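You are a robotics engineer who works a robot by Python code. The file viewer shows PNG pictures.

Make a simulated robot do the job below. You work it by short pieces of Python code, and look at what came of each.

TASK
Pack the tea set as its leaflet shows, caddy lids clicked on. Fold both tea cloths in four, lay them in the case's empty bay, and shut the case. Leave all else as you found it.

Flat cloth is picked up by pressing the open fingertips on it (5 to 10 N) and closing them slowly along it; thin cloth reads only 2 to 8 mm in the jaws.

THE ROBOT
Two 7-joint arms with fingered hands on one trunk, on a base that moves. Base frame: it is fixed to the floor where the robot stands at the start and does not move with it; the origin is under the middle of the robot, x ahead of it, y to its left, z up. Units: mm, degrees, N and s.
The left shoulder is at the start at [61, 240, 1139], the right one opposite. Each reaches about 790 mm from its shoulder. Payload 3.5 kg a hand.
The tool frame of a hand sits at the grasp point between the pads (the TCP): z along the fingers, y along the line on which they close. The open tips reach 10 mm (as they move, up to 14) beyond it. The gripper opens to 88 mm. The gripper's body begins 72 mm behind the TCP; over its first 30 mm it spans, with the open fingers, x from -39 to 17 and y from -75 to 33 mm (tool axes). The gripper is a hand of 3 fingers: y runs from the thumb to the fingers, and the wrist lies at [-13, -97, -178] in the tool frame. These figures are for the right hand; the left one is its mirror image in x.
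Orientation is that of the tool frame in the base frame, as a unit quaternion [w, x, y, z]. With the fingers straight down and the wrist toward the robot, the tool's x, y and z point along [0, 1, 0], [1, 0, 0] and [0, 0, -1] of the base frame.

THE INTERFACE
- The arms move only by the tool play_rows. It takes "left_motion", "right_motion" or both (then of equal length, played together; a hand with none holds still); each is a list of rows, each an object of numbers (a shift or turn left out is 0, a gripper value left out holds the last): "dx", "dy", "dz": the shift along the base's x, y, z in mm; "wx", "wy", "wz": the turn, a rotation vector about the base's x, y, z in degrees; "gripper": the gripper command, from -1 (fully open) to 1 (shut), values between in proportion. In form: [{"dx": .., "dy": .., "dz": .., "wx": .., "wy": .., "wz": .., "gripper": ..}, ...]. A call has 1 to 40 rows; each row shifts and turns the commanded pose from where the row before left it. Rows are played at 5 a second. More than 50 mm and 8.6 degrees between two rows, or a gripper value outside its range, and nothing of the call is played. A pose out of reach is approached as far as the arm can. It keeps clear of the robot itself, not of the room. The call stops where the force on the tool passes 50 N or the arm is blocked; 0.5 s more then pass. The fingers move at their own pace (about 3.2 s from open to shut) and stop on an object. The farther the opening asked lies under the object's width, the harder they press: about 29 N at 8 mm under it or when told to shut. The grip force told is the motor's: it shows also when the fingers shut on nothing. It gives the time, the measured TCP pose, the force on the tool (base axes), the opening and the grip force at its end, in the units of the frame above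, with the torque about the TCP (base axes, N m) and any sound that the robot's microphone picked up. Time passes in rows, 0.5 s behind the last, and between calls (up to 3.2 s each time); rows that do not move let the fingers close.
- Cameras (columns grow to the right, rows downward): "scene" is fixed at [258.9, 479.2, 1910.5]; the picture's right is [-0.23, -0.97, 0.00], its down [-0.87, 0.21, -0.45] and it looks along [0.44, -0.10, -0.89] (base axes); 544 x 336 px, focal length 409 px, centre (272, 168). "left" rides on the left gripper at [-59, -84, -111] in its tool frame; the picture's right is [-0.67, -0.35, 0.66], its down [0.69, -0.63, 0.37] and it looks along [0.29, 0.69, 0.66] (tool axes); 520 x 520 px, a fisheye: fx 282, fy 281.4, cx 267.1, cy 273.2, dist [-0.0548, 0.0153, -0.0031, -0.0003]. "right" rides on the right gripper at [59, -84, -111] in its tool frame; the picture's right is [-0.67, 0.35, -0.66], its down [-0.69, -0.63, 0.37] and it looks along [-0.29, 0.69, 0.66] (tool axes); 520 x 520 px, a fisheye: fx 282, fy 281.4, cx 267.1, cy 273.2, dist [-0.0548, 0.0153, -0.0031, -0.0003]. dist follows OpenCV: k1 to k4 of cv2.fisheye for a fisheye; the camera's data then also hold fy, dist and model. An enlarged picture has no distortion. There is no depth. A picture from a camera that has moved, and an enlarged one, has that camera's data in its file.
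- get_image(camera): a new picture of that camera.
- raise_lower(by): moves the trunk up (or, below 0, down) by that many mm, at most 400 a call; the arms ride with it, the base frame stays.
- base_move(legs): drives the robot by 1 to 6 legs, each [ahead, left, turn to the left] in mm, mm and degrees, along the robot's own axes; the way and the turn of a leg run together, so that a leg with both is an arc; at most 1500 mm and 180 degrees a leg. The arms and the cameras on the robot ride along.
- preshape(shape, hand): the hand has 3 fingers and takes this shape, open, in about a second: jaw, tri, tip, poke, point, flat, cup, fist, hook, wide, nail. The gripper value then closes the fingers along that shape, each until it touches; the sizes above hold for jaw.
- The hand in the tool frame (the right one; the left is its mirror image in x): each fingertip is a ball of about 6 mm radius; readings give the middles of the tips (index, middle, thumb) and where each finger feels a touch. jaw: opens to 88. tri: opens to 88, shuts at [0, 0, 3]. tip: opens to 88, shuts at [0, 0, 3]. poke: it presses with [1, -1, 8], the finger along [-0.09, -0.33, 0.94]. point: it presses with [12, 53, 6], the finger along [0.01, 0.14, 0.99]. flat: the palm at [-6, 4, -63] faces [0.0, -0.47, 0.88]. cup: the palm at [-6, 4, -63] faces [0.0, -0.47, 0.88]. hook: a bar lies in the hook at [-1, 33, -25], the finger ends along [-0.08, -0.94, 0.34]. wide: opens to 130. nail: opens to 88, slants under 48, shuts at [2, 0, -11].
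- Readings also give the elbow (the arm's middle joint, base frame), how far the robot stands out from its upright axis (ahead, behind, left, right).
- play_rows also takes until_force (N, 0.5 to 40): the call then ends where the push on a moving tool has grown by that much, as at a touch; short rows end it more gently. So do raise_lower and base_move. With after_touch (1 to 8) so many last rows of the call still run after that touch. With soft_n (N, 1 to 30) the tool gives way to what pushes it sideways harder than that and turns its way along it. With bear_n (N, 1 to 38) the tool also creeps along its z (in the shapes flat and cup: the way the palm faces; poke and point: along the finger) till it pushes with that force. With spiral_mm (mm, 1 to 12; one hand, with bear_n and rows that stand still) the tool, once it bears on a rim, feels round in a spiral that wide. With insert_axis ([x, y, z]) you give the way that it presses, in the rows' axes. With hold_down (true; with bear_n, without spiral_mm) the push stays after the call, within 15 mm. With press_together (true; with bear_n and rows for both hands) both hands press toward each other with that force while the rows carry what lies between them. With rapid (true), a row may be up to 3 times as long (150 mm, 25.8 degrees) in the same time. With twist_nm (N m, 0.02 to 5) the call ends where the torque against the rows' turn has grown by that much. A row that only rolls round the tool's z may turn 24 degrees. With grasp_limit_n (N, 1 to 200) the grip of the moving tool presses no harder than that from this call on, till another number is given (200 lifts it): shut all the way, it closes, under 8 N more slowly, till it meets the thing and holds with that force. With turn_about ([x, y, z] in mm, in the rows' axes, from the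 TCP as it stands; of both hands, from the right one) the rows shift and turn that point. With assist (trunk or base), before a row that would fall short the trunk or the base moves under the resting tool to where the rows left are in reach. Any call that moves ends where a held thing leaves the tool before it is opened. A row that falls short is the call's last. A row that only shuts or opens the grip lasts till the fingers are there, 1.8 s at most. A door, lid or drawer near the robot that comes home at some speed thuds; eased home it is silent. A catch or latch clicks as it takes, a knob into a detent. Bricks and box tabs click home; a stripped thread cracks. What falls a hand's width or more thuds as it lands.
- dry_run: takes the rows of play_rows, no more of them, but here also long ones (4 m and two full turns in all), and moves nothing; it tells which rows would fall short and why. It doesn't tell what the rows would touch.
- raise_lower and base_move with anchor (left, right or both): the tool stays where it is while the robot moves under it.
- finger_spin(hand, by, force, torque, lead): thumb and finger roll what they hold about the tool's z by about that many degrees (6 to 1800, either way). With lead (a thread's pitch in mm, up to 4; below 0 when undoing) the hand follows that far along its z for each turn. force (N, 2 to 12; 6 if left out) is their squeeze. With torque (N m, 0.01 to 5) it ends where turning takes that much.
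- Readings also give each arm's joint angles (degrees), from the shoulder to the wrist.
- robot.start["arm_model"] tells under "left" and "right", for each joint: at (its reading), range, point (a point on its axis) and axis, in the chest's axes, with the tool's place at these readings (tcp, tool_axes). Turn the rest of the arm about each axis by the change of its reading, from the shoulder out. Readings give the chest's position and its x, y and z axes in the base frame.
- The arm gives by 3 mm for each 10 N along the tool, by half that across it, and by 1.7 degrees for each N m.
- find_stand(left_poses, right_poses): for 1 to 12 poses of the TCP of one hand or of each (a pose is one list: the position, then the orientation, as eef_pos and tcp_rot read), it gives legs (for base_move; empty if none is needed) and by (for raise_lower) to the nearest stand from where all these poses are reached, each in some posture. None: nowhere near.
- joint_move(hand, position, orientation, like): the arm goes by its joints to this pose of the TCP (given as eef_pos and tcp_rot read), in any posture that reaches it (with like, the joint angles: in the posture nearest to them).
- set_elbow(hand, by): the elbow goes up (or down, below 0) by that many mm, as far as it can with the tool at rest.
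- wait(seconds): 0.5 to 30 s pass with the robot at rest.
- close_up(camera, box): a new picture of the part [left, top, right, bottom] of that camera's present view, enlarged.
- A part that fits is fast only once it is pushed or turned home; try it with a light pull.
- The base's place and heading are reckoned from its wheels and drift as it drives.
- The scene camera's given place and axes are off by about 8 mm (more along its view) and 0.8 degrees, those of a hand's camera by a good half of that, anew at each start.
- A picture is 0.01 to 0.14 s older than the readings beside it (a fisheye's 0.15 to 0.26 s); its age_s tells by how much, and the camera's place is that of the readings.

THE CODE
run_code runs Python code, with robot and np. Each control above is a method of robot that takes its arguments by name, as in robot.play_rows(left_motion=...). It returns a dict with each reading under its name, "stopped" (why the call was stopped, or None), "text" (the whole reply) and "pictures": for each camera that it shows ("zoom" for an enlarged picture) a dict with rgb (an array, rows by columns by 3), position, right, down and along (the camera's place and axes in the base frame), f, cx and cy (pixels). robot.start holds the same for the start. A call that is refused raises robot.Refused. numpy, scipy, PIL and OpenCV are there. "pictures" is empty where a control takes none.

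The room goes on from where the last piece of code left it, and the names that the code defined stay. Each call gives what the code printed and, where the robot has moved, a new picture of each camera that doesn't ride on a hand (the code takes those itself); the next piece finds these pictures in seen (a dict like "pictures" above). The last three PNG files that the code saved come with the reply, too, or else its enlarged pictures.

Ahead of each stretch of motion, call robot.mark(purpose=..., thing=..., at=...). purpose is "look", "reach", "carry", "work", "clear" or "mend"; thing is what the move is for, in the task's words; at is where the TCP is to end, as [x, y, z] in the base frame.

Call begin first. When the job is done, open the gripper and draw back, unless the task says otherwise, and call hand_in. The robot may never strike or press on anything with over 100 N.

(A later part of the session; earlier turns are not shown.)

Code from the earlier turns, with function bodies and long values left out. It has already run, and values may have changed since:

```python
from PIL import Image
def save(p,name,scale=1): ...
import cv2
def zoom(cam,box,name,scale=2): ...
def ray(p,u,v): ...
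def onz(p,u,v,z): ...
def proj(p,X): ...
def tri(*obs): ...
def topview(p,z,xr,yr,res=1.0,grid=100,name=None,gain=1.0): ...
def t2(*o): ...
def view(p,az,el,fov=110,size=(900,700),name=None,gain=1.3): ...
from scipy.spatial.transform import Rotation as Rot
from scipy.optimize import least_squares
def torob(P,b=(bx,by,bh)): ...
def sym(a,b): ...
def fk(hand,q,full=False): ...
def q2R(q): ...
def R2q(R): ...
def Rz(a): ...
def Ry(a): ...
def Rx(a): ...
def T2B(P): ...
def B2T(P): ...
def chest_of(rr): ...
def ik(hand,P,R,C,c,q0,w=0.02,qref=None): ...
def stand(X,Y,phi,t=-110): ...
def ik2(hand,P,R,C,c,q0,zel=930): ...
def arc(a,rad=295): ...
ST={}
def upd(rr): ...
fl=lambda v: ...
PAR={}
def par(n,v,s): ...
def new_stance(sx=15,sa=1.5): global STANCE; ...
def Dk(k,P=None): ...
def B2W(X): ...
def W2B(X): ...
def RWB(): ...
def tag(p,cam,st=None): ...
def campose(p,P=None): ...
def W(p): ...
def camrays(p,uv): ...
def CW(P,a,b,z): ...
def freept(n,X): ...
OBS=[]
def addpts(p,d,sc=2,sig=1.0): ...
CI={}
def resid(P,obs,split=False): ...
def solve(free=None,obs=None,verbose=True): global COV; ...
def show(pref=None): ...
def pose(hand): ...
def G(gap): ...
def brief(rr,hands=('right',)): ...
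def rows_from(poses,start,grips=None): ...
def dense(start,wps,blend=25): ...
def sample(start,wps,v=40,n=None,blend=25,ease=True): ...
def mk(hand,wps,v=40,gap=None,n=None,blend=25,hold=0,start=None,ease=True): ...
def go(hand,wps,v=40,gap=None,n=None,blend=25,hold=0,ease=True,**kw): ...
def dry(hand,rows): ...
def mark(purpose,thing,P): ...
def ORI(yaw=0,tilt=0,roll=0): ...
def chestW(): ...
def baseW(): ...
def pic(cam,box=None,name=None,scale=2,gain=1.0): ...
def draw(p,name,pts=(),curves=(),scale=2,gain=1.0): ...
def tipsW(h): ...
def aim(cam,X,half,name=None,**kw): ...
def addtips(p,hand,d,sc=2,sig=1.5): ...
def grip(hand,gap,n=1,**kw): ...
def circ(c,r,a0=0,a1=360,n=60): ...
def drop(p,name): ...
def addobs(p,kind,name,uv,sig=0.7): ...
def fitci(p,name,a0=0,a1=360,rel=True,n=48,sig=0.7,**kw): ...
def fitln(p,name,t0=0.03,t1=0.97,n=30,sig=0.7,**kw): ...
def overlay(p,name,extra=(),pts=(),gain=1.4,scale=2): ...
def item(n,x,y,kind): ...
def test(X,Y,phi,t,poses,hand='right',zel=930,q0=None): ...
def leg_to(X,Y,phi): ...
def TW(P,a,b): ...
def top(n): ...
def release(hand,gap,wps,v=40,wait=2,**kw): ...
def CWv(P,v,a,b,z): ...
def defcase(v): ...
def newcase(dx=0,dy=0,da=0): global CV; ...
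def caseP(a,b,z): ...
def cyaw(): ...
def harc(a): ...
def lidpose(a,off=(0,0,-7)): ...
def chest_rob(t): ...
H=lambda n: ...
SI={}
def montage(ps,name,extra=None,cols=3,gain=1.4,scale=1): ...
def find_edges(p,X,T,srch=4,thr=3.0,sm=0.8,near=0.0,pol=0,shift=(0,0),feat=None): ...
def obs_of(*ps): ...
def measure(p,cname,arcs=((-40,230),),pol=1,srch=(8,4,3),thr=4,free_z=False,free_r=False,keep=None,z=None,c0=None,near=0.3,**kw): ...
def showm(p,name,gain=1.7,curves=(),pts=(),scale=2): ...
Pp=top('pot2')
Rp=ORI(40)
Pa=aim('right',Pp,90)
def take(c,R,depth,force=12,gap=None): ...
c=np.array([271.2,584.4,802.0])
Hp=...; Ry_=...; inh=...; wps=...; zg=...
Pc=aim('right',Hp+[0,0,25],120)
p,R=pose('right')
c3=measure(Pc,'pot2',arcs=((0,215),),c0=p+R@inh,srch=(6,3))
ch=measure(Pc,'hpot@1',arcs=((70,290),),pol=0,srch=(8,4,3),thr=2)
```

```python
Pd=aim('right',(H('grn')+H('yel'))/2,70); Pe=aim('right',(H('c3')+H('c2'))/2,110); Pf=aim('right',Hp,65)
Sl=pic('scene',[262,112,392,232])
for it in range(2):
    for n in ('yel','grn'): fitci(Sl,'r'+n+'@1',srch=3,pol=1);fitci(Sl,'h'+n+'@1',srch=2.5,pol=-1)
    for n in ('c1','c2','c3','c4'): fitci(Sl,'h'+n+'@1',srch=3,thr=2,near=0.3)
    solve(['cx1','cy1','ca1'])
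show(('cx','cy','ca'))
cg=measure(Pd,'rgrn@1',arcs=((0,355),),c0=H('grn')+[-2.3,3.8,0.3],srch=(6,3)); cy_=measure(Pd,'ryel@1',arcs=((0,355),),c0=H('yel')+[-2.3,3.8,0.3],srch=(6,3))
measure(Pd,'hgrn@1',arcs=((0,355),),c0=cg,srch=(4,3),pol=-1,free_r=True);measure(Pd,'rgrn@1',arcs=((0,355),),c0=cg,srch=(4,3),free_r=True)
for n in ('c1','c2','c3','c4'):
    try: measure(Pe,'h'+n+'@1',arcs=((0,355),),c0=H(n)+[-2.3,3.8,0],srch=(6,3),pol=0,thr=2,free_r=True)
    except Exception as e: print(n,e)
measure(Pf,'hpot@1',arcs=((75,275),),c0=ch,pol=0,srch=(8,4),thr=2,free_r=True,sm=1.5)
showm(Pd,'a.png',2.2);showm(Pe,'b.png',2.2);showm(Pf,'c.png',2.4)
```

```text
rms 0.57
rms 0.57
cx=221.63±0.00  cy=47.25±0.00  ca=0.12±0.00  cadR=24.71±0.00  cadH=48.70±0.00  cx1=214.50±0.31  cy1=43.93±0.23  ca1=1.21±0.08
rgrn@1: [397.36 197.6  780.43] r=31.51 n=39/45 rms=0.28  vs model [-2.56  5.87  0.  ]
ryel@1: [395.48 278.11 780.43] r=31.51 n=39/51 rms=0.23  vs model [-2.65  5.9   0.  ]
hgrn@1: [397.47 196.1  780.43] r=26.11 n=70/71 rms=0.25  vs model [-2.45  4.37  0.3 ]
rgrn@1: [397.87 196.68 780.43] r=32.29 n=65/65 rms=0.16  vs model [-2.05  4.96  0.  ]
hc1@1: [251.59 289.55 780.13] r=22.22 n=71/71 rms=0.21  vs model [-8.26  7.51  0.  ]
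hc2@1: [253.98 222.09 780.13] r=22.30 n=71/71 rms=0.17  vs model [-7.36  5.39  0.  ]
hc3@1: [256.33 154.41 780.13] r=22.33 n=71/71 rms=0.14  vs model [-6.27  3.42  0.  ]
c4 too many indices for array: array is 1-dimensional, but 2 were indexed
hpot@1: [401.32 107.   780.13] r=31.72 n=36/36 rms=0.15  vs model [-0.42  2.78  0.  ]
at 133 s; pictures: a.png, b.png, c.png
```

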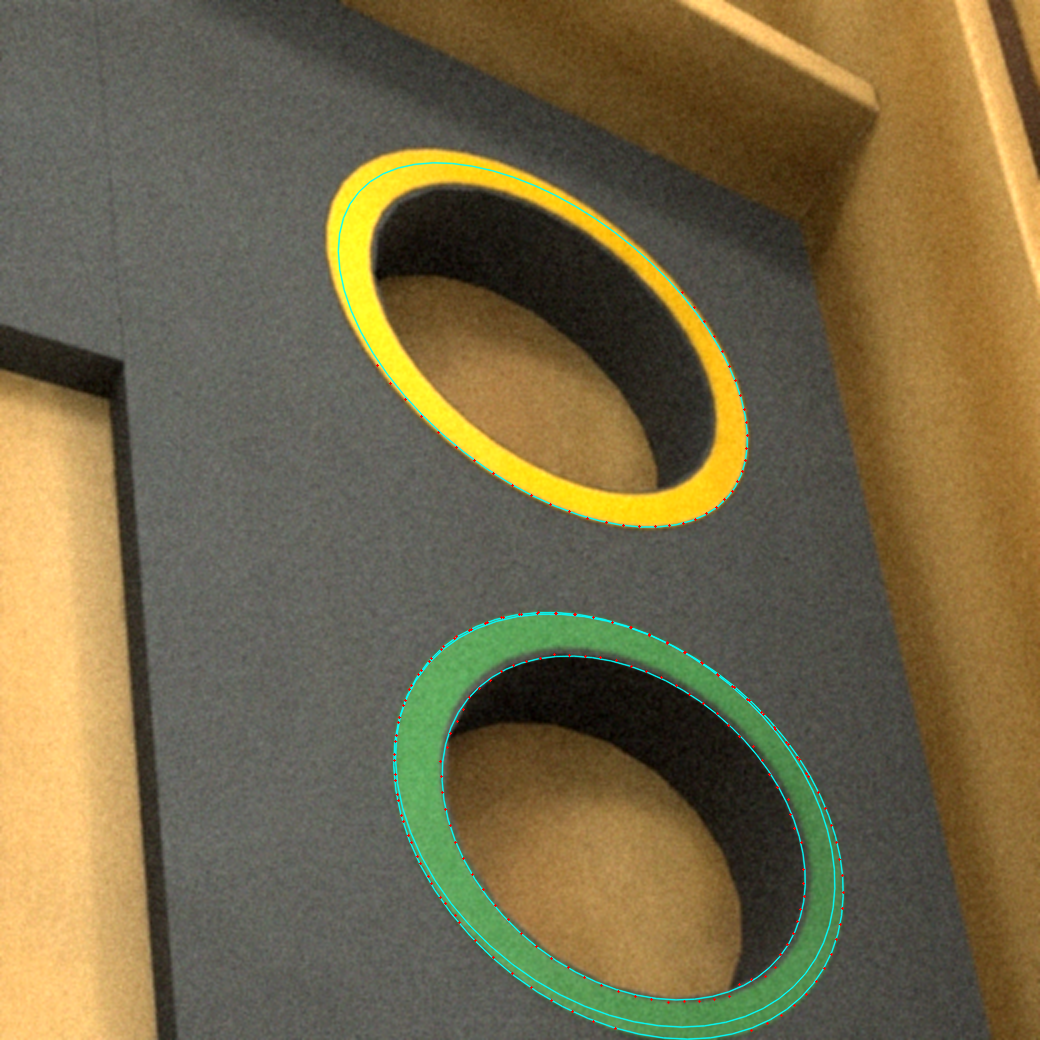

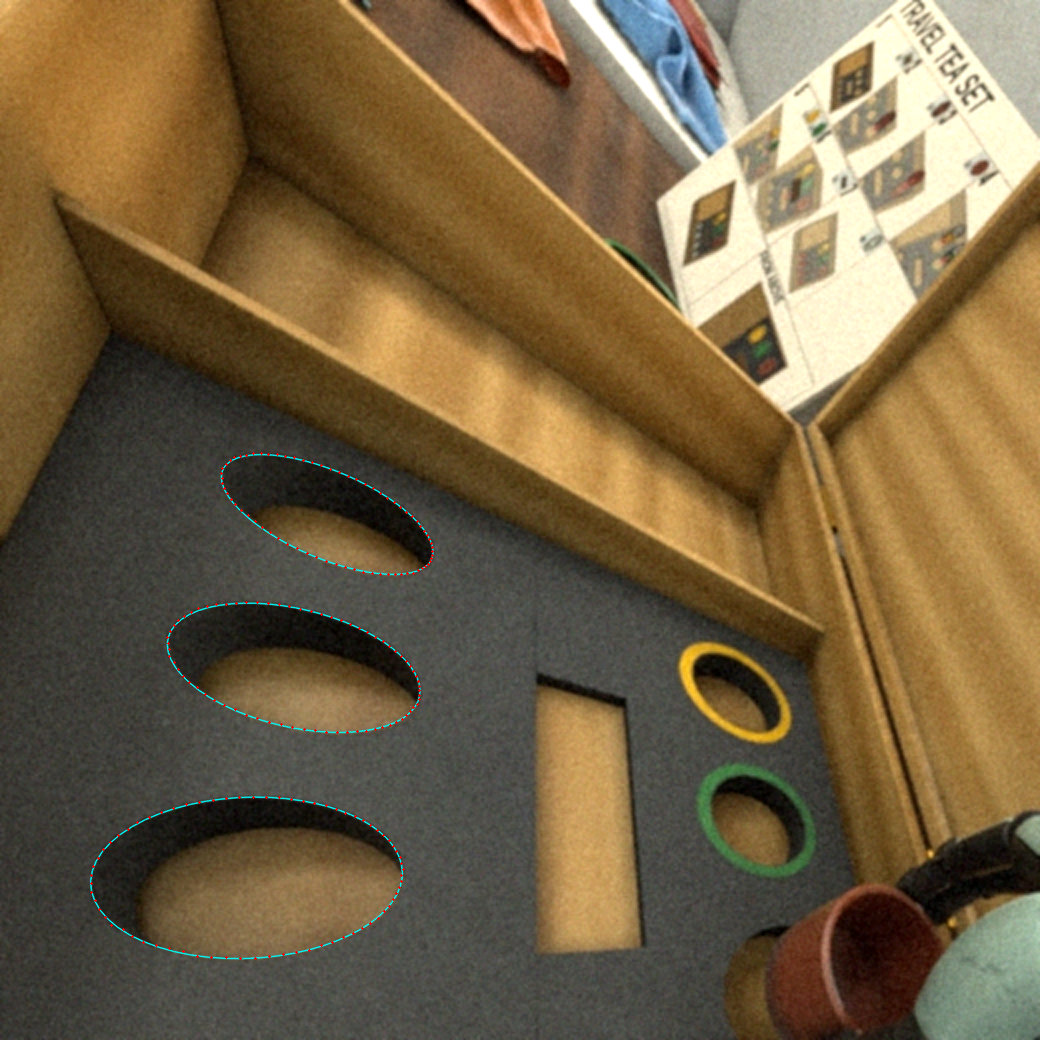

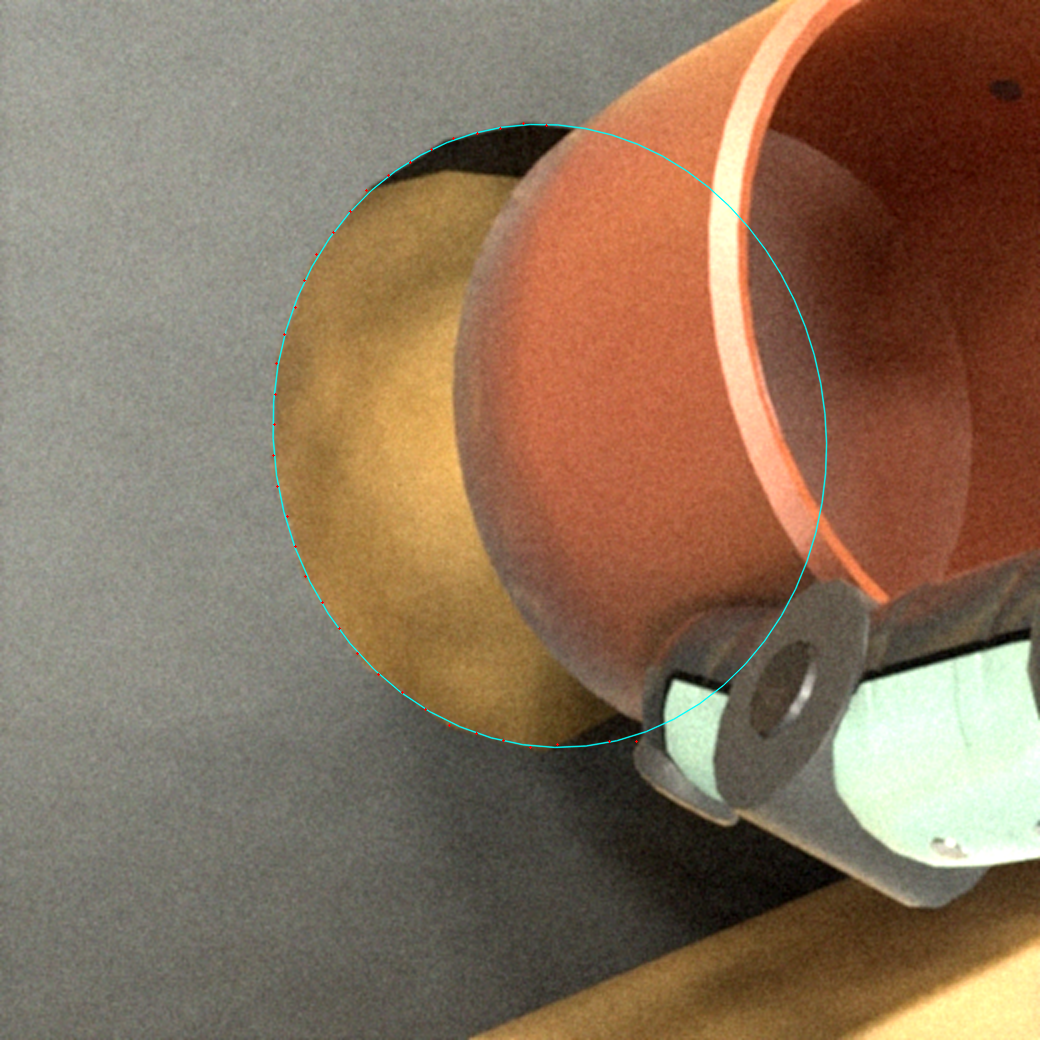

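```python
import time
par('ringT',0.8,1)
for v in (0,1):
    for n in ('yel','grn'): CI[f'r{n}@{v}']=lambda P,n=n,v=v:(CWv(P,v,P['h'+n+'a'],P['h'+n+'b'],P['zf']+P['ringT']),P['rring'])
for p in (Pd,Pe,Pf): p['meas']=[]
measure(Pd,'rgrn@1',arcs=((0,355),),c0=cg,srch=(6,3),free_r=True,keep=True); measure(Pd,'ryel@1',arcs=((0,355),),c0=cy_+[0,1,0],srch=(10,6,3),free_r=True,keep=True)
measure(Pd,'hgrn@1',arcs=((0,355),),c0=cg,srch=(4,3),pol=-1,free_r=True,keep=True)
for n,d in (('c1',(-8,7.5)),('c2',(-7,5)),('c3',(-6,3.4))): measure(Pe,'h'+n+'@1',arcs=((0,355),),c0=H(n)+[*d,0],srch=(4,3),pol=0,thr=2,free_r=True,keep=True)
measure(Pf,'hpot@1',arcs=((75,275),),c0=ch,pol=0,srch=(8,4),thr=2,free_r=True,sm=1.5,keep=True)
addpts(Pe,{'s_LF@1':(538,674),'s_LB@1':(627,699),'s_RB@1':(646,947),'s_RF@1':(537,953),'c_LB@1':(797,421)})
t0=time.time(); solve(); print(time.time()-t0); show(('scene','right','c','z','h','r','D2','pot','s','Lc','Wc'))
for o,e in zip(OBS,resid(PAR,OBS,True)):
    if np.sqrt(np.sum(e**2))>3.5: print(o[0]['cam'],o[2],np.linalg.norm(e).round(1))
Pf['meas']=[]; ch=measure(Pf,'hpot@1',arcs=((75,275),),pol=0,srch=(8,4),thr=2,free_r=True,sm=1.5)
p,R=pose('right'); c3=measure(Pc,'pot2',arcs=((0,215),),c0=p+R@inh,srch=(6,3),free_z=True); print(p,R.T@(c3-p))
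```

```text
rgrn@1: [397.86 196.69 780.43] r=32.27 n=63/63 rms=0.16  vs model [-2.06  4.97 -0.5 ]
ryel@1: [394.82 279.04 780.43] r=32.32 n=71/71 rms=0.22  vs model [-3.31  6.83 -0.5 ]
hgrn@1: [397.47 196.1  780.43] r=26.11 n=70/71 rms=0.25  vs model [-2.45  4.37  0.3 ]
hc1@1: [251.6  289.56 780.13] r=22.22 n=71/71 rms=0.21  vs model [-8.26  7.52  0.  ]
hc2@1: [253.97 222.08 780.13] r=22.30 n=71/71 rms=0.17  vs model [-7.37  5.39  0.  ]
hc3@1: [256.32 154.42 780.13] r=22.31 n=71/71 rms=0.15  vs model [-6.28  3.42  0.  ]
hpot@1: [401.32 107.   780.13] r=31.72 n=36/36 rms=0.15  vs model [-0.42  2.78  0.  ]
rms 0.42
5.708357572555542
scenetx=-0.88±3.59  scenerx=-0.31±0.12  scenety=4.74±2.66  scenery=0.57±0.17  scenetz=10.53±1.68  scenerz=0.19±0.28  righttx=2.96±0.29  rightrx=0.45±0.04  rightty=-1.04±0.27  rightry=-0.58±0.04  righttz=0.23±0.72  rightrz=-0.33±0.04  cx=223.53±2.16  cy=44.74±1.89  ca=-0.10±0.31  zr=830.98±1.16  Lc=458.78±0.99  Wc=247.10±0.88  zt=755.88±0.77  zf=783.82±0.58  sa0=100.50±0.71  sa1=130.82±0.76  sb0=81.82±0.97  sb1=195.27±0.99  hLx=558.69±2.17  hLy=310.57±2.26  hLz=1096.88±0.73  hRx=558.33±2.53  hRy=235.32±2.34  hRz=1097.46±0.87  hLLx=473.57±2.88  hLLy=433.56±2.18  hLLz=833.27±3.11  hLRx=472.72±2.92  hLRy=392.92±2.19  hLRz=833.90±3.33  hRLx=472.44±3.03  hRLy=152.85±2.78  hRLz=834.99±3.43  hRRx=471.11±3.01  hRRy=113.60±2.88  hRRz=835.79±3.27  cadR=24.40±0.17  cadH=50.37±0.85  potR=29.96±0.11  potH=46.01±0.68  cupR=20.59±0.31  cupH=36.25±14.82  pot1x=554.26±2.06  pot1y=363.62±2.33  D2x=5.82±2.26  D2y=21.04±2.50  D2a=2.36±0.31  hyela=186.67±0.60  hyelb=223.58±0.89  hgrna=187.19±0.65  hgrnb=143.61±0.89  hpota=188.12±0.75  hpotb=57.13±0.91  hc1a=48.66±0.58  hc1b=236.90±0.91  hc2a=49.16±0.61  hc2b=171.75±0.90  hc3a=49.61±0.66  hc3b=106.50±0.91  hc4a=49.70±0.79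  hc4b=41.32±0.96  rcad=25.44±0.10  rring=31.29±0.08  rpot=30.57±0.15  rcup=21.42±0.07  cx1=216.53±2.22  cy1=41.38±1.91  ca1=1.14±0.32  pot2x=276.77±2.60  pot2y=580.40±1.86  cup1x=154.82±3.28  cup1y=228.04±4.95  cup2x=165.88±3.44  cup2y=347.18±3.54  cup3x=166.83±3.55  cup3y=433.61±2.68  cup4x=91.81±3.05  cup4y=523.58±2.27  ringT=0.31±0.20
right t_back 8.2
right t_back 6.5
right gcad 5.9
right t_right 4.1
right t_back 6.5
right pot1 4.1
right pot1 4.4
right b_LF@1 5.7
right c_LB@1 4.7
hpot@1: [403.54 102.27 783.82] r=30.61 n=36/36 rms=0.16  vs model [0.07 0.02 0.  ]
pot2: [407.33  98.77 847.38] r=29.96 n=37/37 rms=0.22  vs model [ 130.56 -481.63   45.48]
[404.27810871  98.58417601 838.1       ] [-2.03026443  2.27198426 -9.28025512]
at 133 s; pictures: none, as the robot has not moved
```

```python
inh=np.array([-1.2,0.0,-11]); p,R=pose('right'); T=np.r_[(ch-Ry_@inh)[:2],zg+PAR['zf']-PAR['zt']]; print(T)
mark('carry','pot (into its hole)',T-[0,0,20])
r=go('right',[(T+[0,0,4],Ry_)],v=8,hold=1)
Pg_=aim('right',ch,65); draw(Pg_,'a.png',curves=[circ(*CI['hpot@1'](PAR))],gain=2)
p,R=pose('right'); print('err',(T-p).round(2))
r=go('right',[(T-[0,0,26],Ry_)],v=4,until_force=6,ease=False)
```

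```text
[402.68855489 103.1156736  818.83749607]
t=133.6 stop=None
 right: W[402.  103.5 822.7] rot[ 0.   0.  45.1] F[-0.6 -1.  -1. ] gap 50.8 grip 11.3 elbow [ 106.  -67. 1140.] q[20, 78, -42, 71, 118, -32, -26]
  > right_touch: [[4.2, 27.8, 2.5], [-7.9, 28.5, 3.3], [0.6, -30.1, 2.1]]
  > right joints allow a turn about the tool's z of: [0.0, -50.0]
err [ 0.65 -0.41 -3.86]
t=136.1 stop=stopped in row 8 (right hand): the force on the tool changed by as much as was asked; the commanded pose now lies on the row's line, as far along as the tool got
 right: W[403.  103.1 796.4] rot[-0.1 -0.  45.2] F[-0.5  0.   1.3] gap 51.4 grip 12.0 elbow [ 106.  -57. 1117.] q[20, 73, -40, 66, 118, -32, -30]
  > right_touch: [[4.4, 28.4, 2.0], [-9.1, 26.9, 3.2], [0.5, -30.4, 2.1]]
  > right joints allow a turn about the tool's z of: [0.0, -40.0]
  > stopped in row 8 (right hand): the force on the tool changed by as much as was asked; the commanded pose now lies on the row's line, as far along as the tool got
at 136 s; pictures: scene, a.png
```

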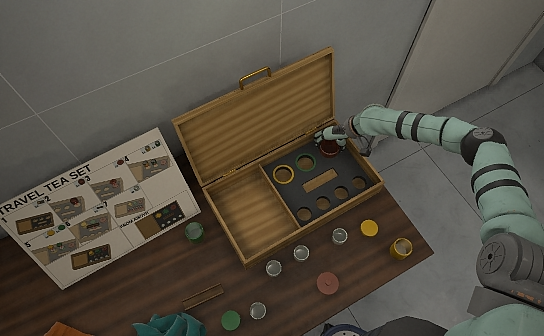

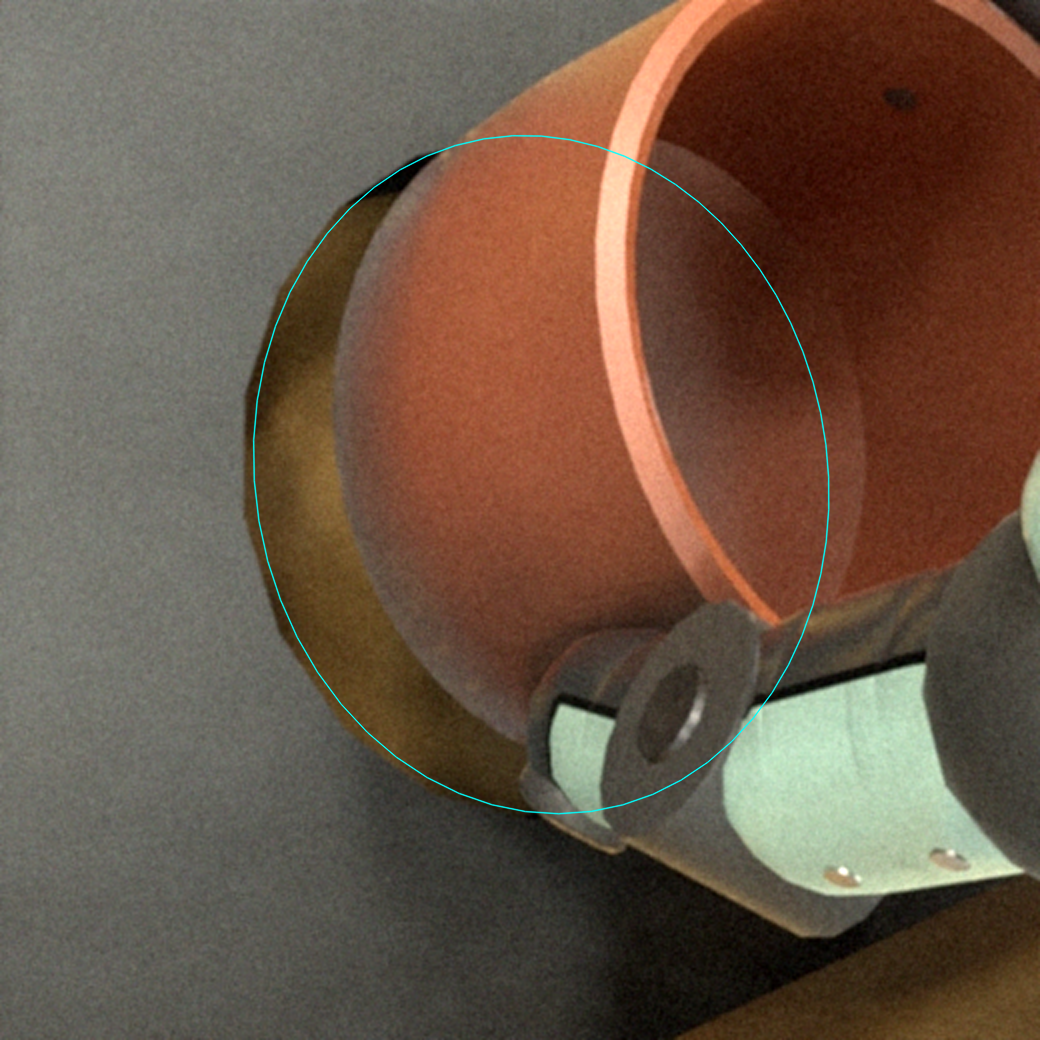

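```python
p,R=pose('right'); zfl=PAR['zt']+p[2]-zg+0.3; print('floor',zfl)
mark('clear','pot',p+[0,0,55])
r=release('right',64,[(p+[0,0,50],R)],v=25,wait=1)
item('pot3',403.5,102.3,'pot'); par('fl',5.8,1); CI['pot3']=lambda P:(np.array([P['pot3x'],P['pot3y'],P['zt']+P['fl']+P['potH']]),P['potR'])
Ph=aim('right',top('pot3'),90); measure(Ph,'pot3',arcs=((-30,225),),keep=True); measure(Ph,'pot3',arcs=((-30,225),),free_z=True); showm(Ph,'a.png')
Pl=top('plid'); Rk=ORI(35); p,R=pose('right')
mark('reach','pot lid',Pl+[0,0,10])
r=go('right',[(p+[-10,5,45],R),(Pl+[60,-20,125],Rk),(Pl+[0,0,85],Rk),(Pl+[0,0,45],Rk)],v=42,gap=34,hold=1)
Pi=aim('right',Pl,80); overlay(Pi,'b.png',['plid'],pts=tipsW('right'),gain=1.7)
```

```text
floor 761.6788810177824
t=138.5 stop=None
 right: W[402.9 102.7 845.5] rot[-0.1  0.1 45.1] F[-1.2 -1.3 -1. ] gap 64.2 grip 0.0 elbow [ 105.  -73. 1155.] q[20, 81, -40, 74, 118, -33, -22]
  > right joints allow a turn about the tool's z of: [0.0, -50.0]
pot3: [405.39 102.9  807.69] r=29.96 n=47/49 rms=0.28  vs model [1.89 0.6  0.  ]
pot3: [404.1  102.18 809.69] r=29.96 n=51/51 rms=0.07  vs model [ 0.6  -0.12  2.  ]
t=142.4 stop=None
 right: W[ 64.3 324.3 812.4] rot[ 0.  -0.1 34.9] F[-1.2 -1.9 -0.2] gap 34.4 grip 0.0 elbow [  62.  -21. 1014.] q[14, 53, -58, 135, 26, -95, 104]
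  > right joints allow a turn about the tool's z of: [80.0, -90.0]
at 142 s; pictures: scene, a.png, b.png
```

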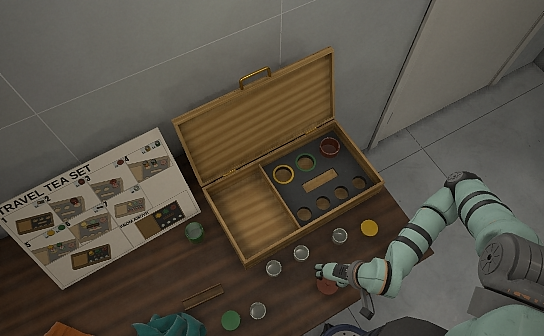

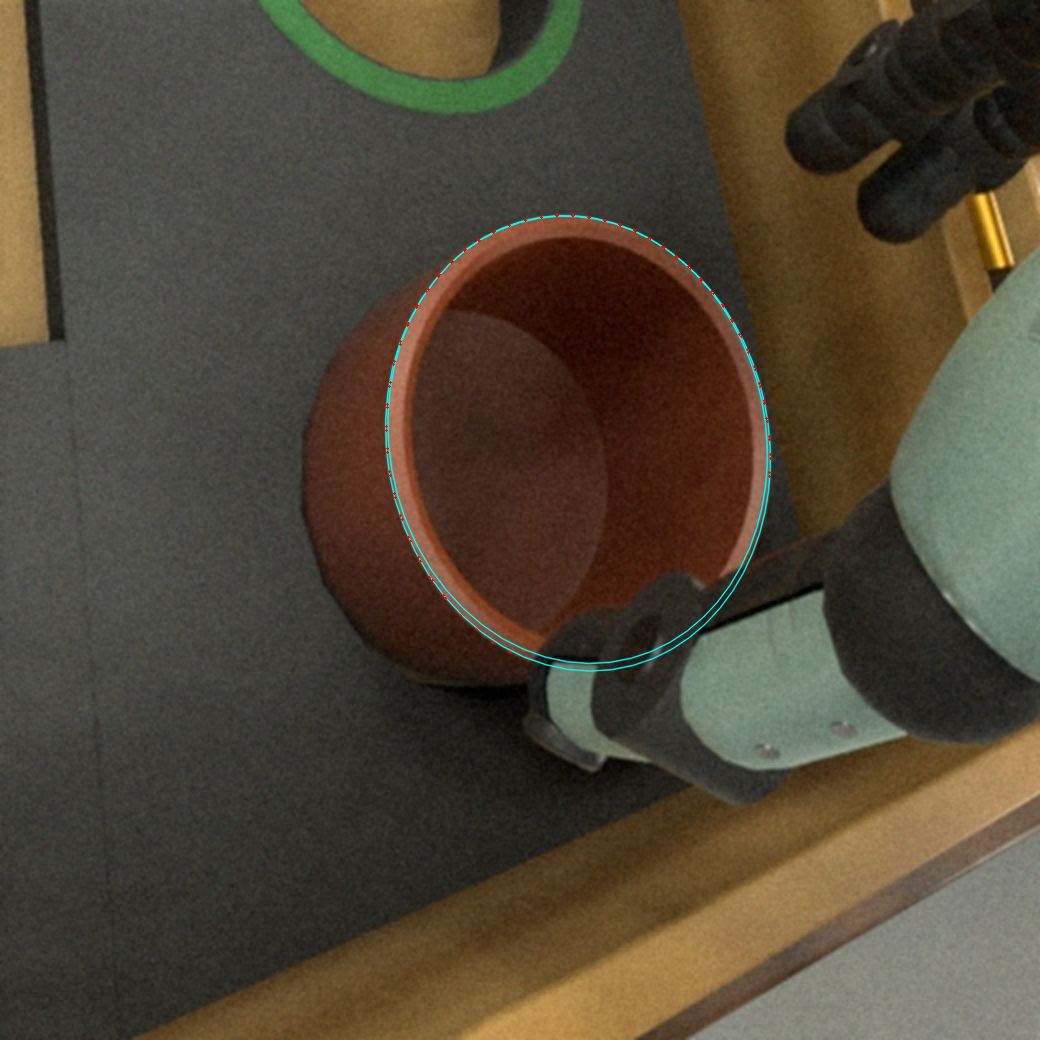

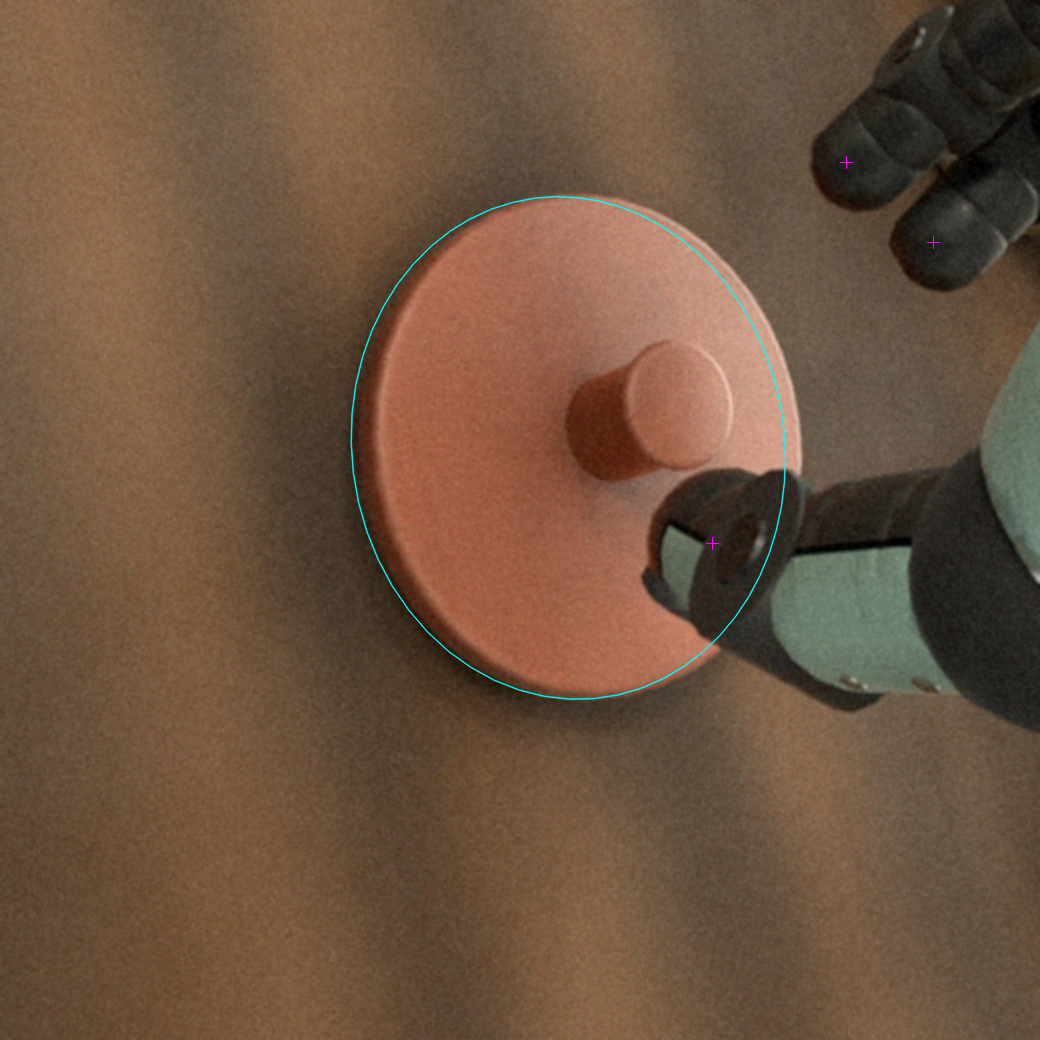

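```python
PAR['plR']=29.95
cd=measure(Pi,'plid',arcs=((-5,265),),c0=top('plid')+[0,0,3],srch=(10,5,3),free_z=True)
par('knR',7.3,2); par('knH',25,10); CI['knob']=lambda P:(np.array([P['plidx'],P['plidy'],P['zt']+P['knH']]),P['knR'])
for z in (776,780,784): print(z,onz(W(Pi),678/2,404/2,z).round(1),onz(W(SI['plid']),1386-1088,505-336,z).round(1))
ck=measure(Pi,'knob',arcs=((100,260),),c0=onz(W(Pi),678/2,404/2,781),srch=(5,3),free_r=True)
print(onz(W(Pi),566/2,425/2,cd[2]).round(1))
showm(Pi,'a.png')
```

```text
plid: [ 66.6  323.29 767.74] r=29.95 n=54/54 rms=0.13  vs model [ 2.9  -0.51 -0.16]
776 [ 71.4 323.1 776. ] [ 64.3 322.3 776. ]
780 [ 68.5 323.1 780. ] [ 63.9 323.2 780. ]
784 [ 65.7 323.2 784. ] [ 63.5 324.1 784. ]
knob: [ 67.46 323.27 781.  ] r=6.89 n=32/32 rms=0.06  vs model [ 3.76 -0.53  0.12]
[ 60.9 325.4 767.7]
at 142 s; pictures: a.png
```

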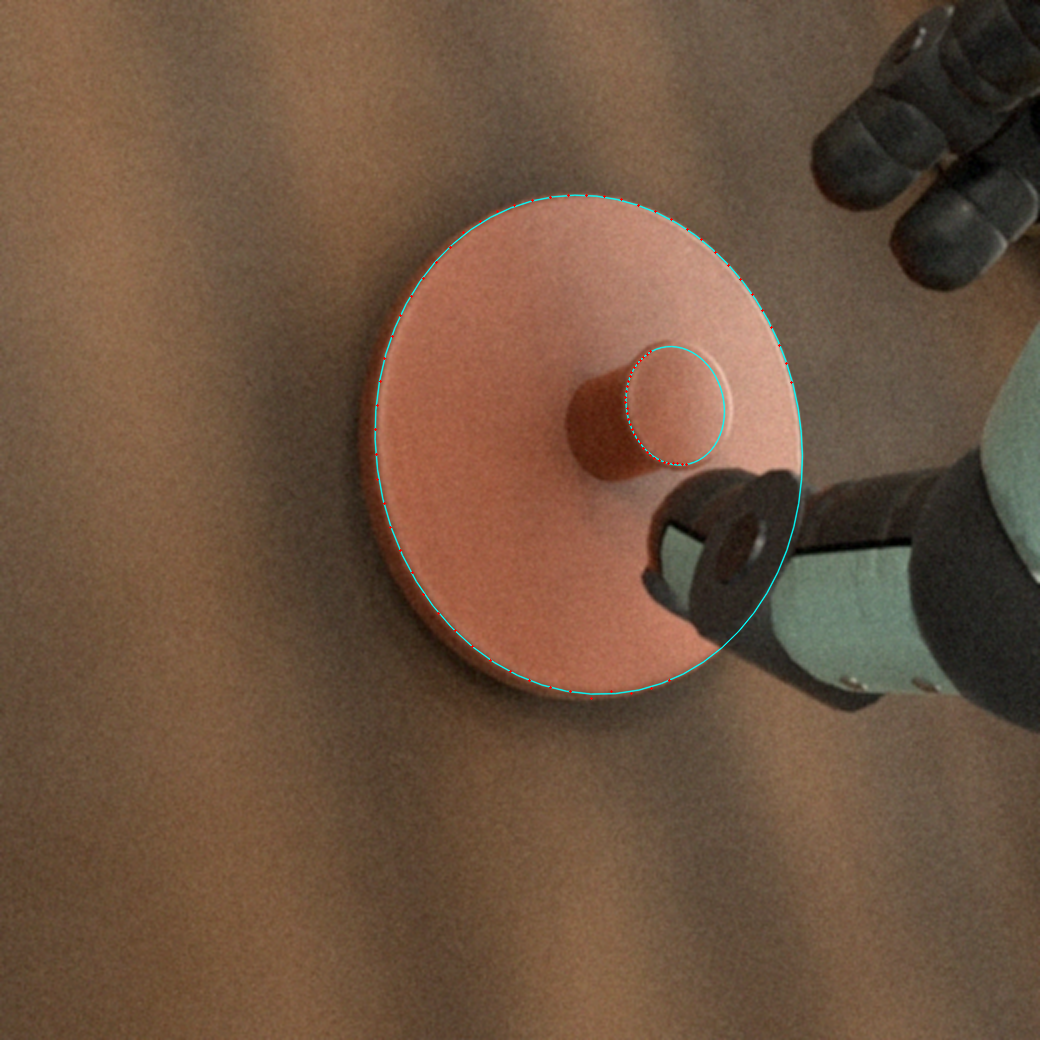

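```python
P=np.r_[cd[:2],779.3]+Rk@[1.3,-0.5,0]
r=go('right',[(np.r_[P[:2],795],Rk),(P,Rk)],v=12,blend=5,until_force=6,gap=28)
if not r['stopped']:
    grip('right',0,n=2,grasp_limit_n=10); print(ST['right_fingertips'])
    Pj=aim('right',cd,100); c2=measure(Pj,'plid',arcs=((45,235),),c0=cd,srch=(12,5,3)); measure(Pj,'plid',arcs=((45,235),),c0=c2,srch=(5,3),free_z=True); showm(Pj,'a.png')
    p,R=pose('right'); inh=R.T@(c2-p); zg=p[2]; print('in hand',inh)
```

```text
t=144.1 stop=None
 right: W[ 65.  323.8 779.7] rot[ 0.  -0.1 34.9] F[-0.7  0.1  0. ] gap 28.2 grip 0.0 elbow [  55.  -20. 1007.] q[13, 52, -61, 129, 20, -89, 103]
  > right_touch: [-, -, [3.1, -23.6, 10.6]]
  > right joints allow a turn about the tool's z of: [80.0, -320.0]
t=146.0 stop=None
 right: W[ 64.9 323.7 779.9] rot[ 0.  -0.1 34.9] F[-1.9  0.2  0.2] gap 3.8 grip 9.8 elbow [  55.  -20. 1007.] q[13, 52, -61, 129, 20, -89, 103]
  > left_mean force: [1.0, 0.02, -1.67]
  > right_mean force: [-1.25, -0.43, 0.56]
  > right_touch: [[4.0, 7.4, 5.0], [-4.8, 4.1, 2.9], [0.1, -5.5, 3.4]]
  > right joints allow a turn about the tool's z of: [80.0, -320.0]
[[4.9, 9.3, 3.8], [-8.8, 5.7, 3.2], [-0.4, -10.6, 2.5]]
plid: [ 68.12 324.08 767.74] r=29.95 n=37/37 rms=0.19  vs model [ 4.41  0.28 -0.16]
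plid: [ 67.31 323.89 769.08] r=29.95 n=37/37 rms=0.11  vs model [3.61 0.09 1.18]
in hand [-1.58596975  2.82464058 12.16720247]
at 146 s; pictures: scene, a.png
```

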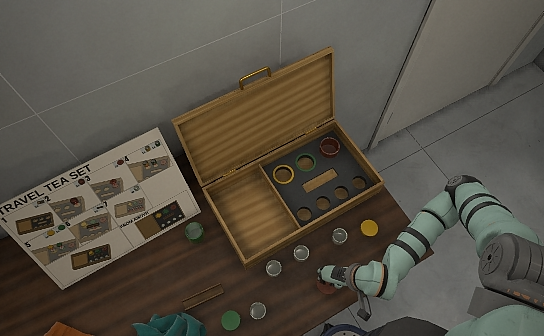

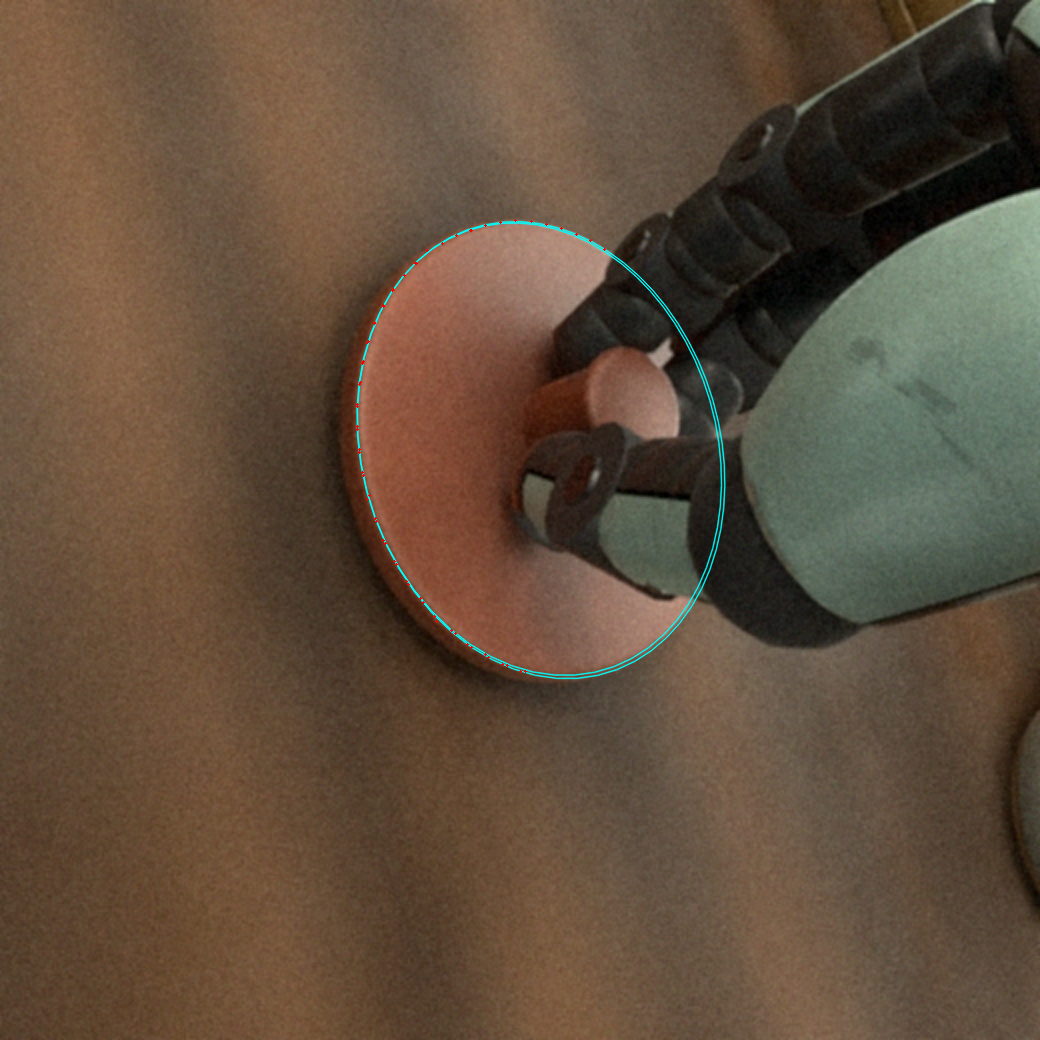

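```python
def fit5(p,c0,n0,rad,arcs,pol=1,srch=(6,3),thr=4,wt=0.02,**kw):
    c=np.array(c0,float); n=np.array(n0,float); o=campose(p)[0]; az=np.degrees(np.arctan2(c[1]-o[1],c[0]-o[0])); x=np.r_[c,0,0]
    Q=lambda x:Rot.from_rotvec([x[3],x[4],0],degrees=True).as_matrix()
    for s in srch:
        U=np.vstack([circ([0,0,0],rad,az+a0,az+a1,max(6,int((a1-a0)/4))) for a0,a1 in arcs]); X=U@Q(x).T+x[:3]; T=np.cross([0,0,1],U)@Q(x).T/rad
        uv,_=find_edges(p,X,T,srch=s,pol=pol,thr=thr,near=0.3,**kw); d=np.array([ray(W(p),u,v)[1] for u,v in uv])
        def f(x):
            n=Q(x)[:,2]; Y=o+d*(((x[:3]-o)@n)/(d@n))[:,None]; return np.r_[np.linalg.norm(Y-x[:3],axis=1)-rad,wt*x[3:]]
        s_=least_squares(f,x,loss='cauchy',f_scale=0.2); x=s_.x
    print('fit5',x.round(2),'n',len(uv),'rms',np.sqrt(np.mean(s_.fun**2)).round(2)); return x
x5=fit5(Pj,c2,[0,0,1],29.95,((45,235),))
inh=R.T@(np.array([67.31,323.89,769.08])-p); cp=np.array([404.1,102.2,809.7]); R20=ORI(20)
T=cp+[0,0,12+16]-R20@inh; print(inh,T)
mark('carry','pot lid (onto the pot)',T-[0,0,24])
r=go('right',[(p+[0,0,50],R),(p+[25,-15,105],R),(T+[-50,25,42],R20),(T+[0,0,25],R20),(T,R20)],v=42,blend=20,hold=1)
Pk=aim('right',cp+[0,0,12],110); p,R=pose('right')
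c3=measure(Pk,'plid',arcs=((45,235),),c0=p+R@inh,srch=(6,3),free_z=True); print('in hand',R.T@(c3-p)); fit5(Pk,c3,[0,0,1],29.95,((45,235),))
c4=measure(Pk,'pot3',arcs=((100,255),),c0=cp,srch=(6,3)); showm(Pk,'a.png')
```

```text
fit5 [ 6.7600e+01  3.2397e+02  7.6863e+02  2.8000e-01 -2.1000e-01] n 46 rms 0.09
[-1.27617972  2.06041601 10.82295522] [401.72736311 102.69451289 848.52295522]
t=149.9 stop=None
 right: W[402.  102.6 847.7] rot[-0.1  0.1 20.1] F[ 0.3 -0.9 -1.6] gap 3.6 grip 10.1 elbow [  90.  -84. 1139.] q[11, 78, -28, 84, 71, -39, 41]
  > right_touch: [[3.8, 7.2, 4.3], [-5.1, 4.5, 3.0], [0.4, -5.4, 2.3]]
  > right joints allow a turn about the tool's z of: [110.0, 0.0]
plid: [408.04 102.38 827.74] r=29.95 n=36/38 rms=0.23  vs model [ 344.33 -221.42   59.85]
in hand [-2.25065391  5.59725325 19.94793722]
fit5 [403.16 102.47 835.69  -4.24   2.76] n 46 rms 0.18
pot3: [402.47 102.96 809.7 ] r=29.96 n=31/31 rms=0.09  vs model [-1.03  0.66  2.01]
at 150 s; pictures: scene, a.png
```

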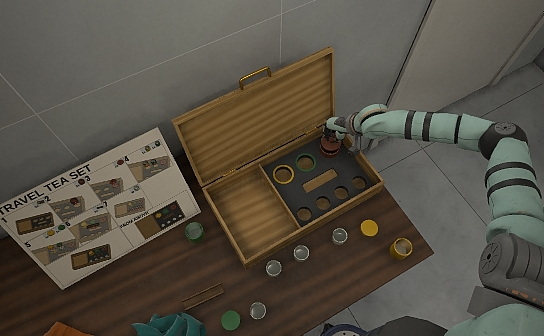

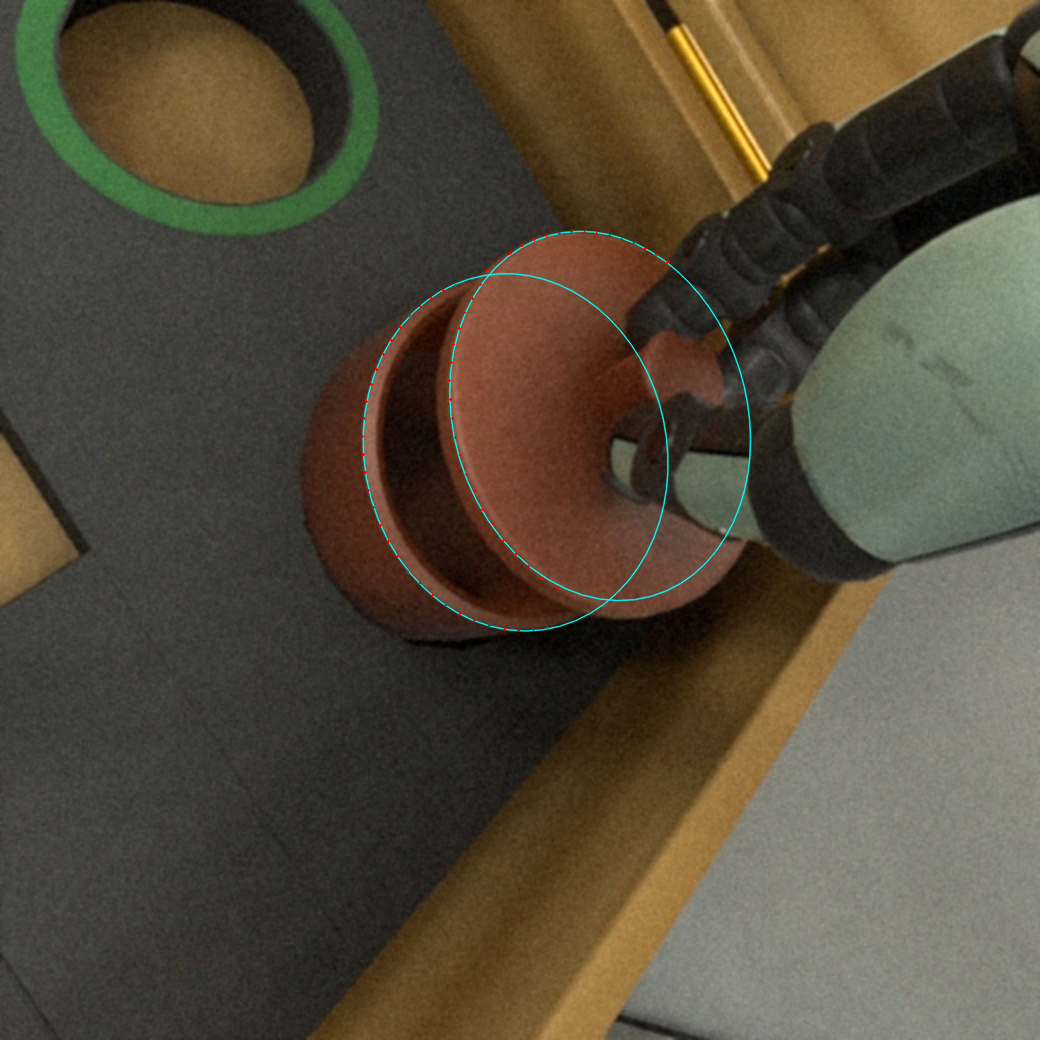

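```python
Pk['meas']=[]
x5=fit5(Pk,[403.2,102.5,836],[0,0,1],29.95,((45,235),(255,295)),srch=(9,5,3),wt=0.003)
def circ5(x,rad): return circ([0,0,0],rad)@Rot.from_rotvec([x[3],x[4],0],degrees=True).as_matrix().T+x[:3]
Sm=aim('scene',x5[:3],22); draw(Sm,'b.png',curves=[circ5(x5,29.95),circ(c4,30)],gain=1.6)
measure(Pk,'pot3',arcs=((100,265),),c0=c4,srch=(6,3),free_z=True); measure(Pk,'rgrn@1',arcs=((0,355),),srch=(6,3),free_z=True)
showm(Pk,'a.png',curves=[circ5(x5,29.95)])
```

```text
fit5 [403.65 102.46 834.74  -3.43   2.67] n 56 rms 0.13
pot3: [402.99 102.84 808.46] r=29.96 n=33/33 rms=0.06  vs model [-0.51  0.54  0.77]
rgrn@1: [400.68 188.7  784.06] r=31.29 n=45/45 rms=0.08  vs model [-0.14  0.01 -0.07]
at 150 s; pictures: b.png, a.png
```

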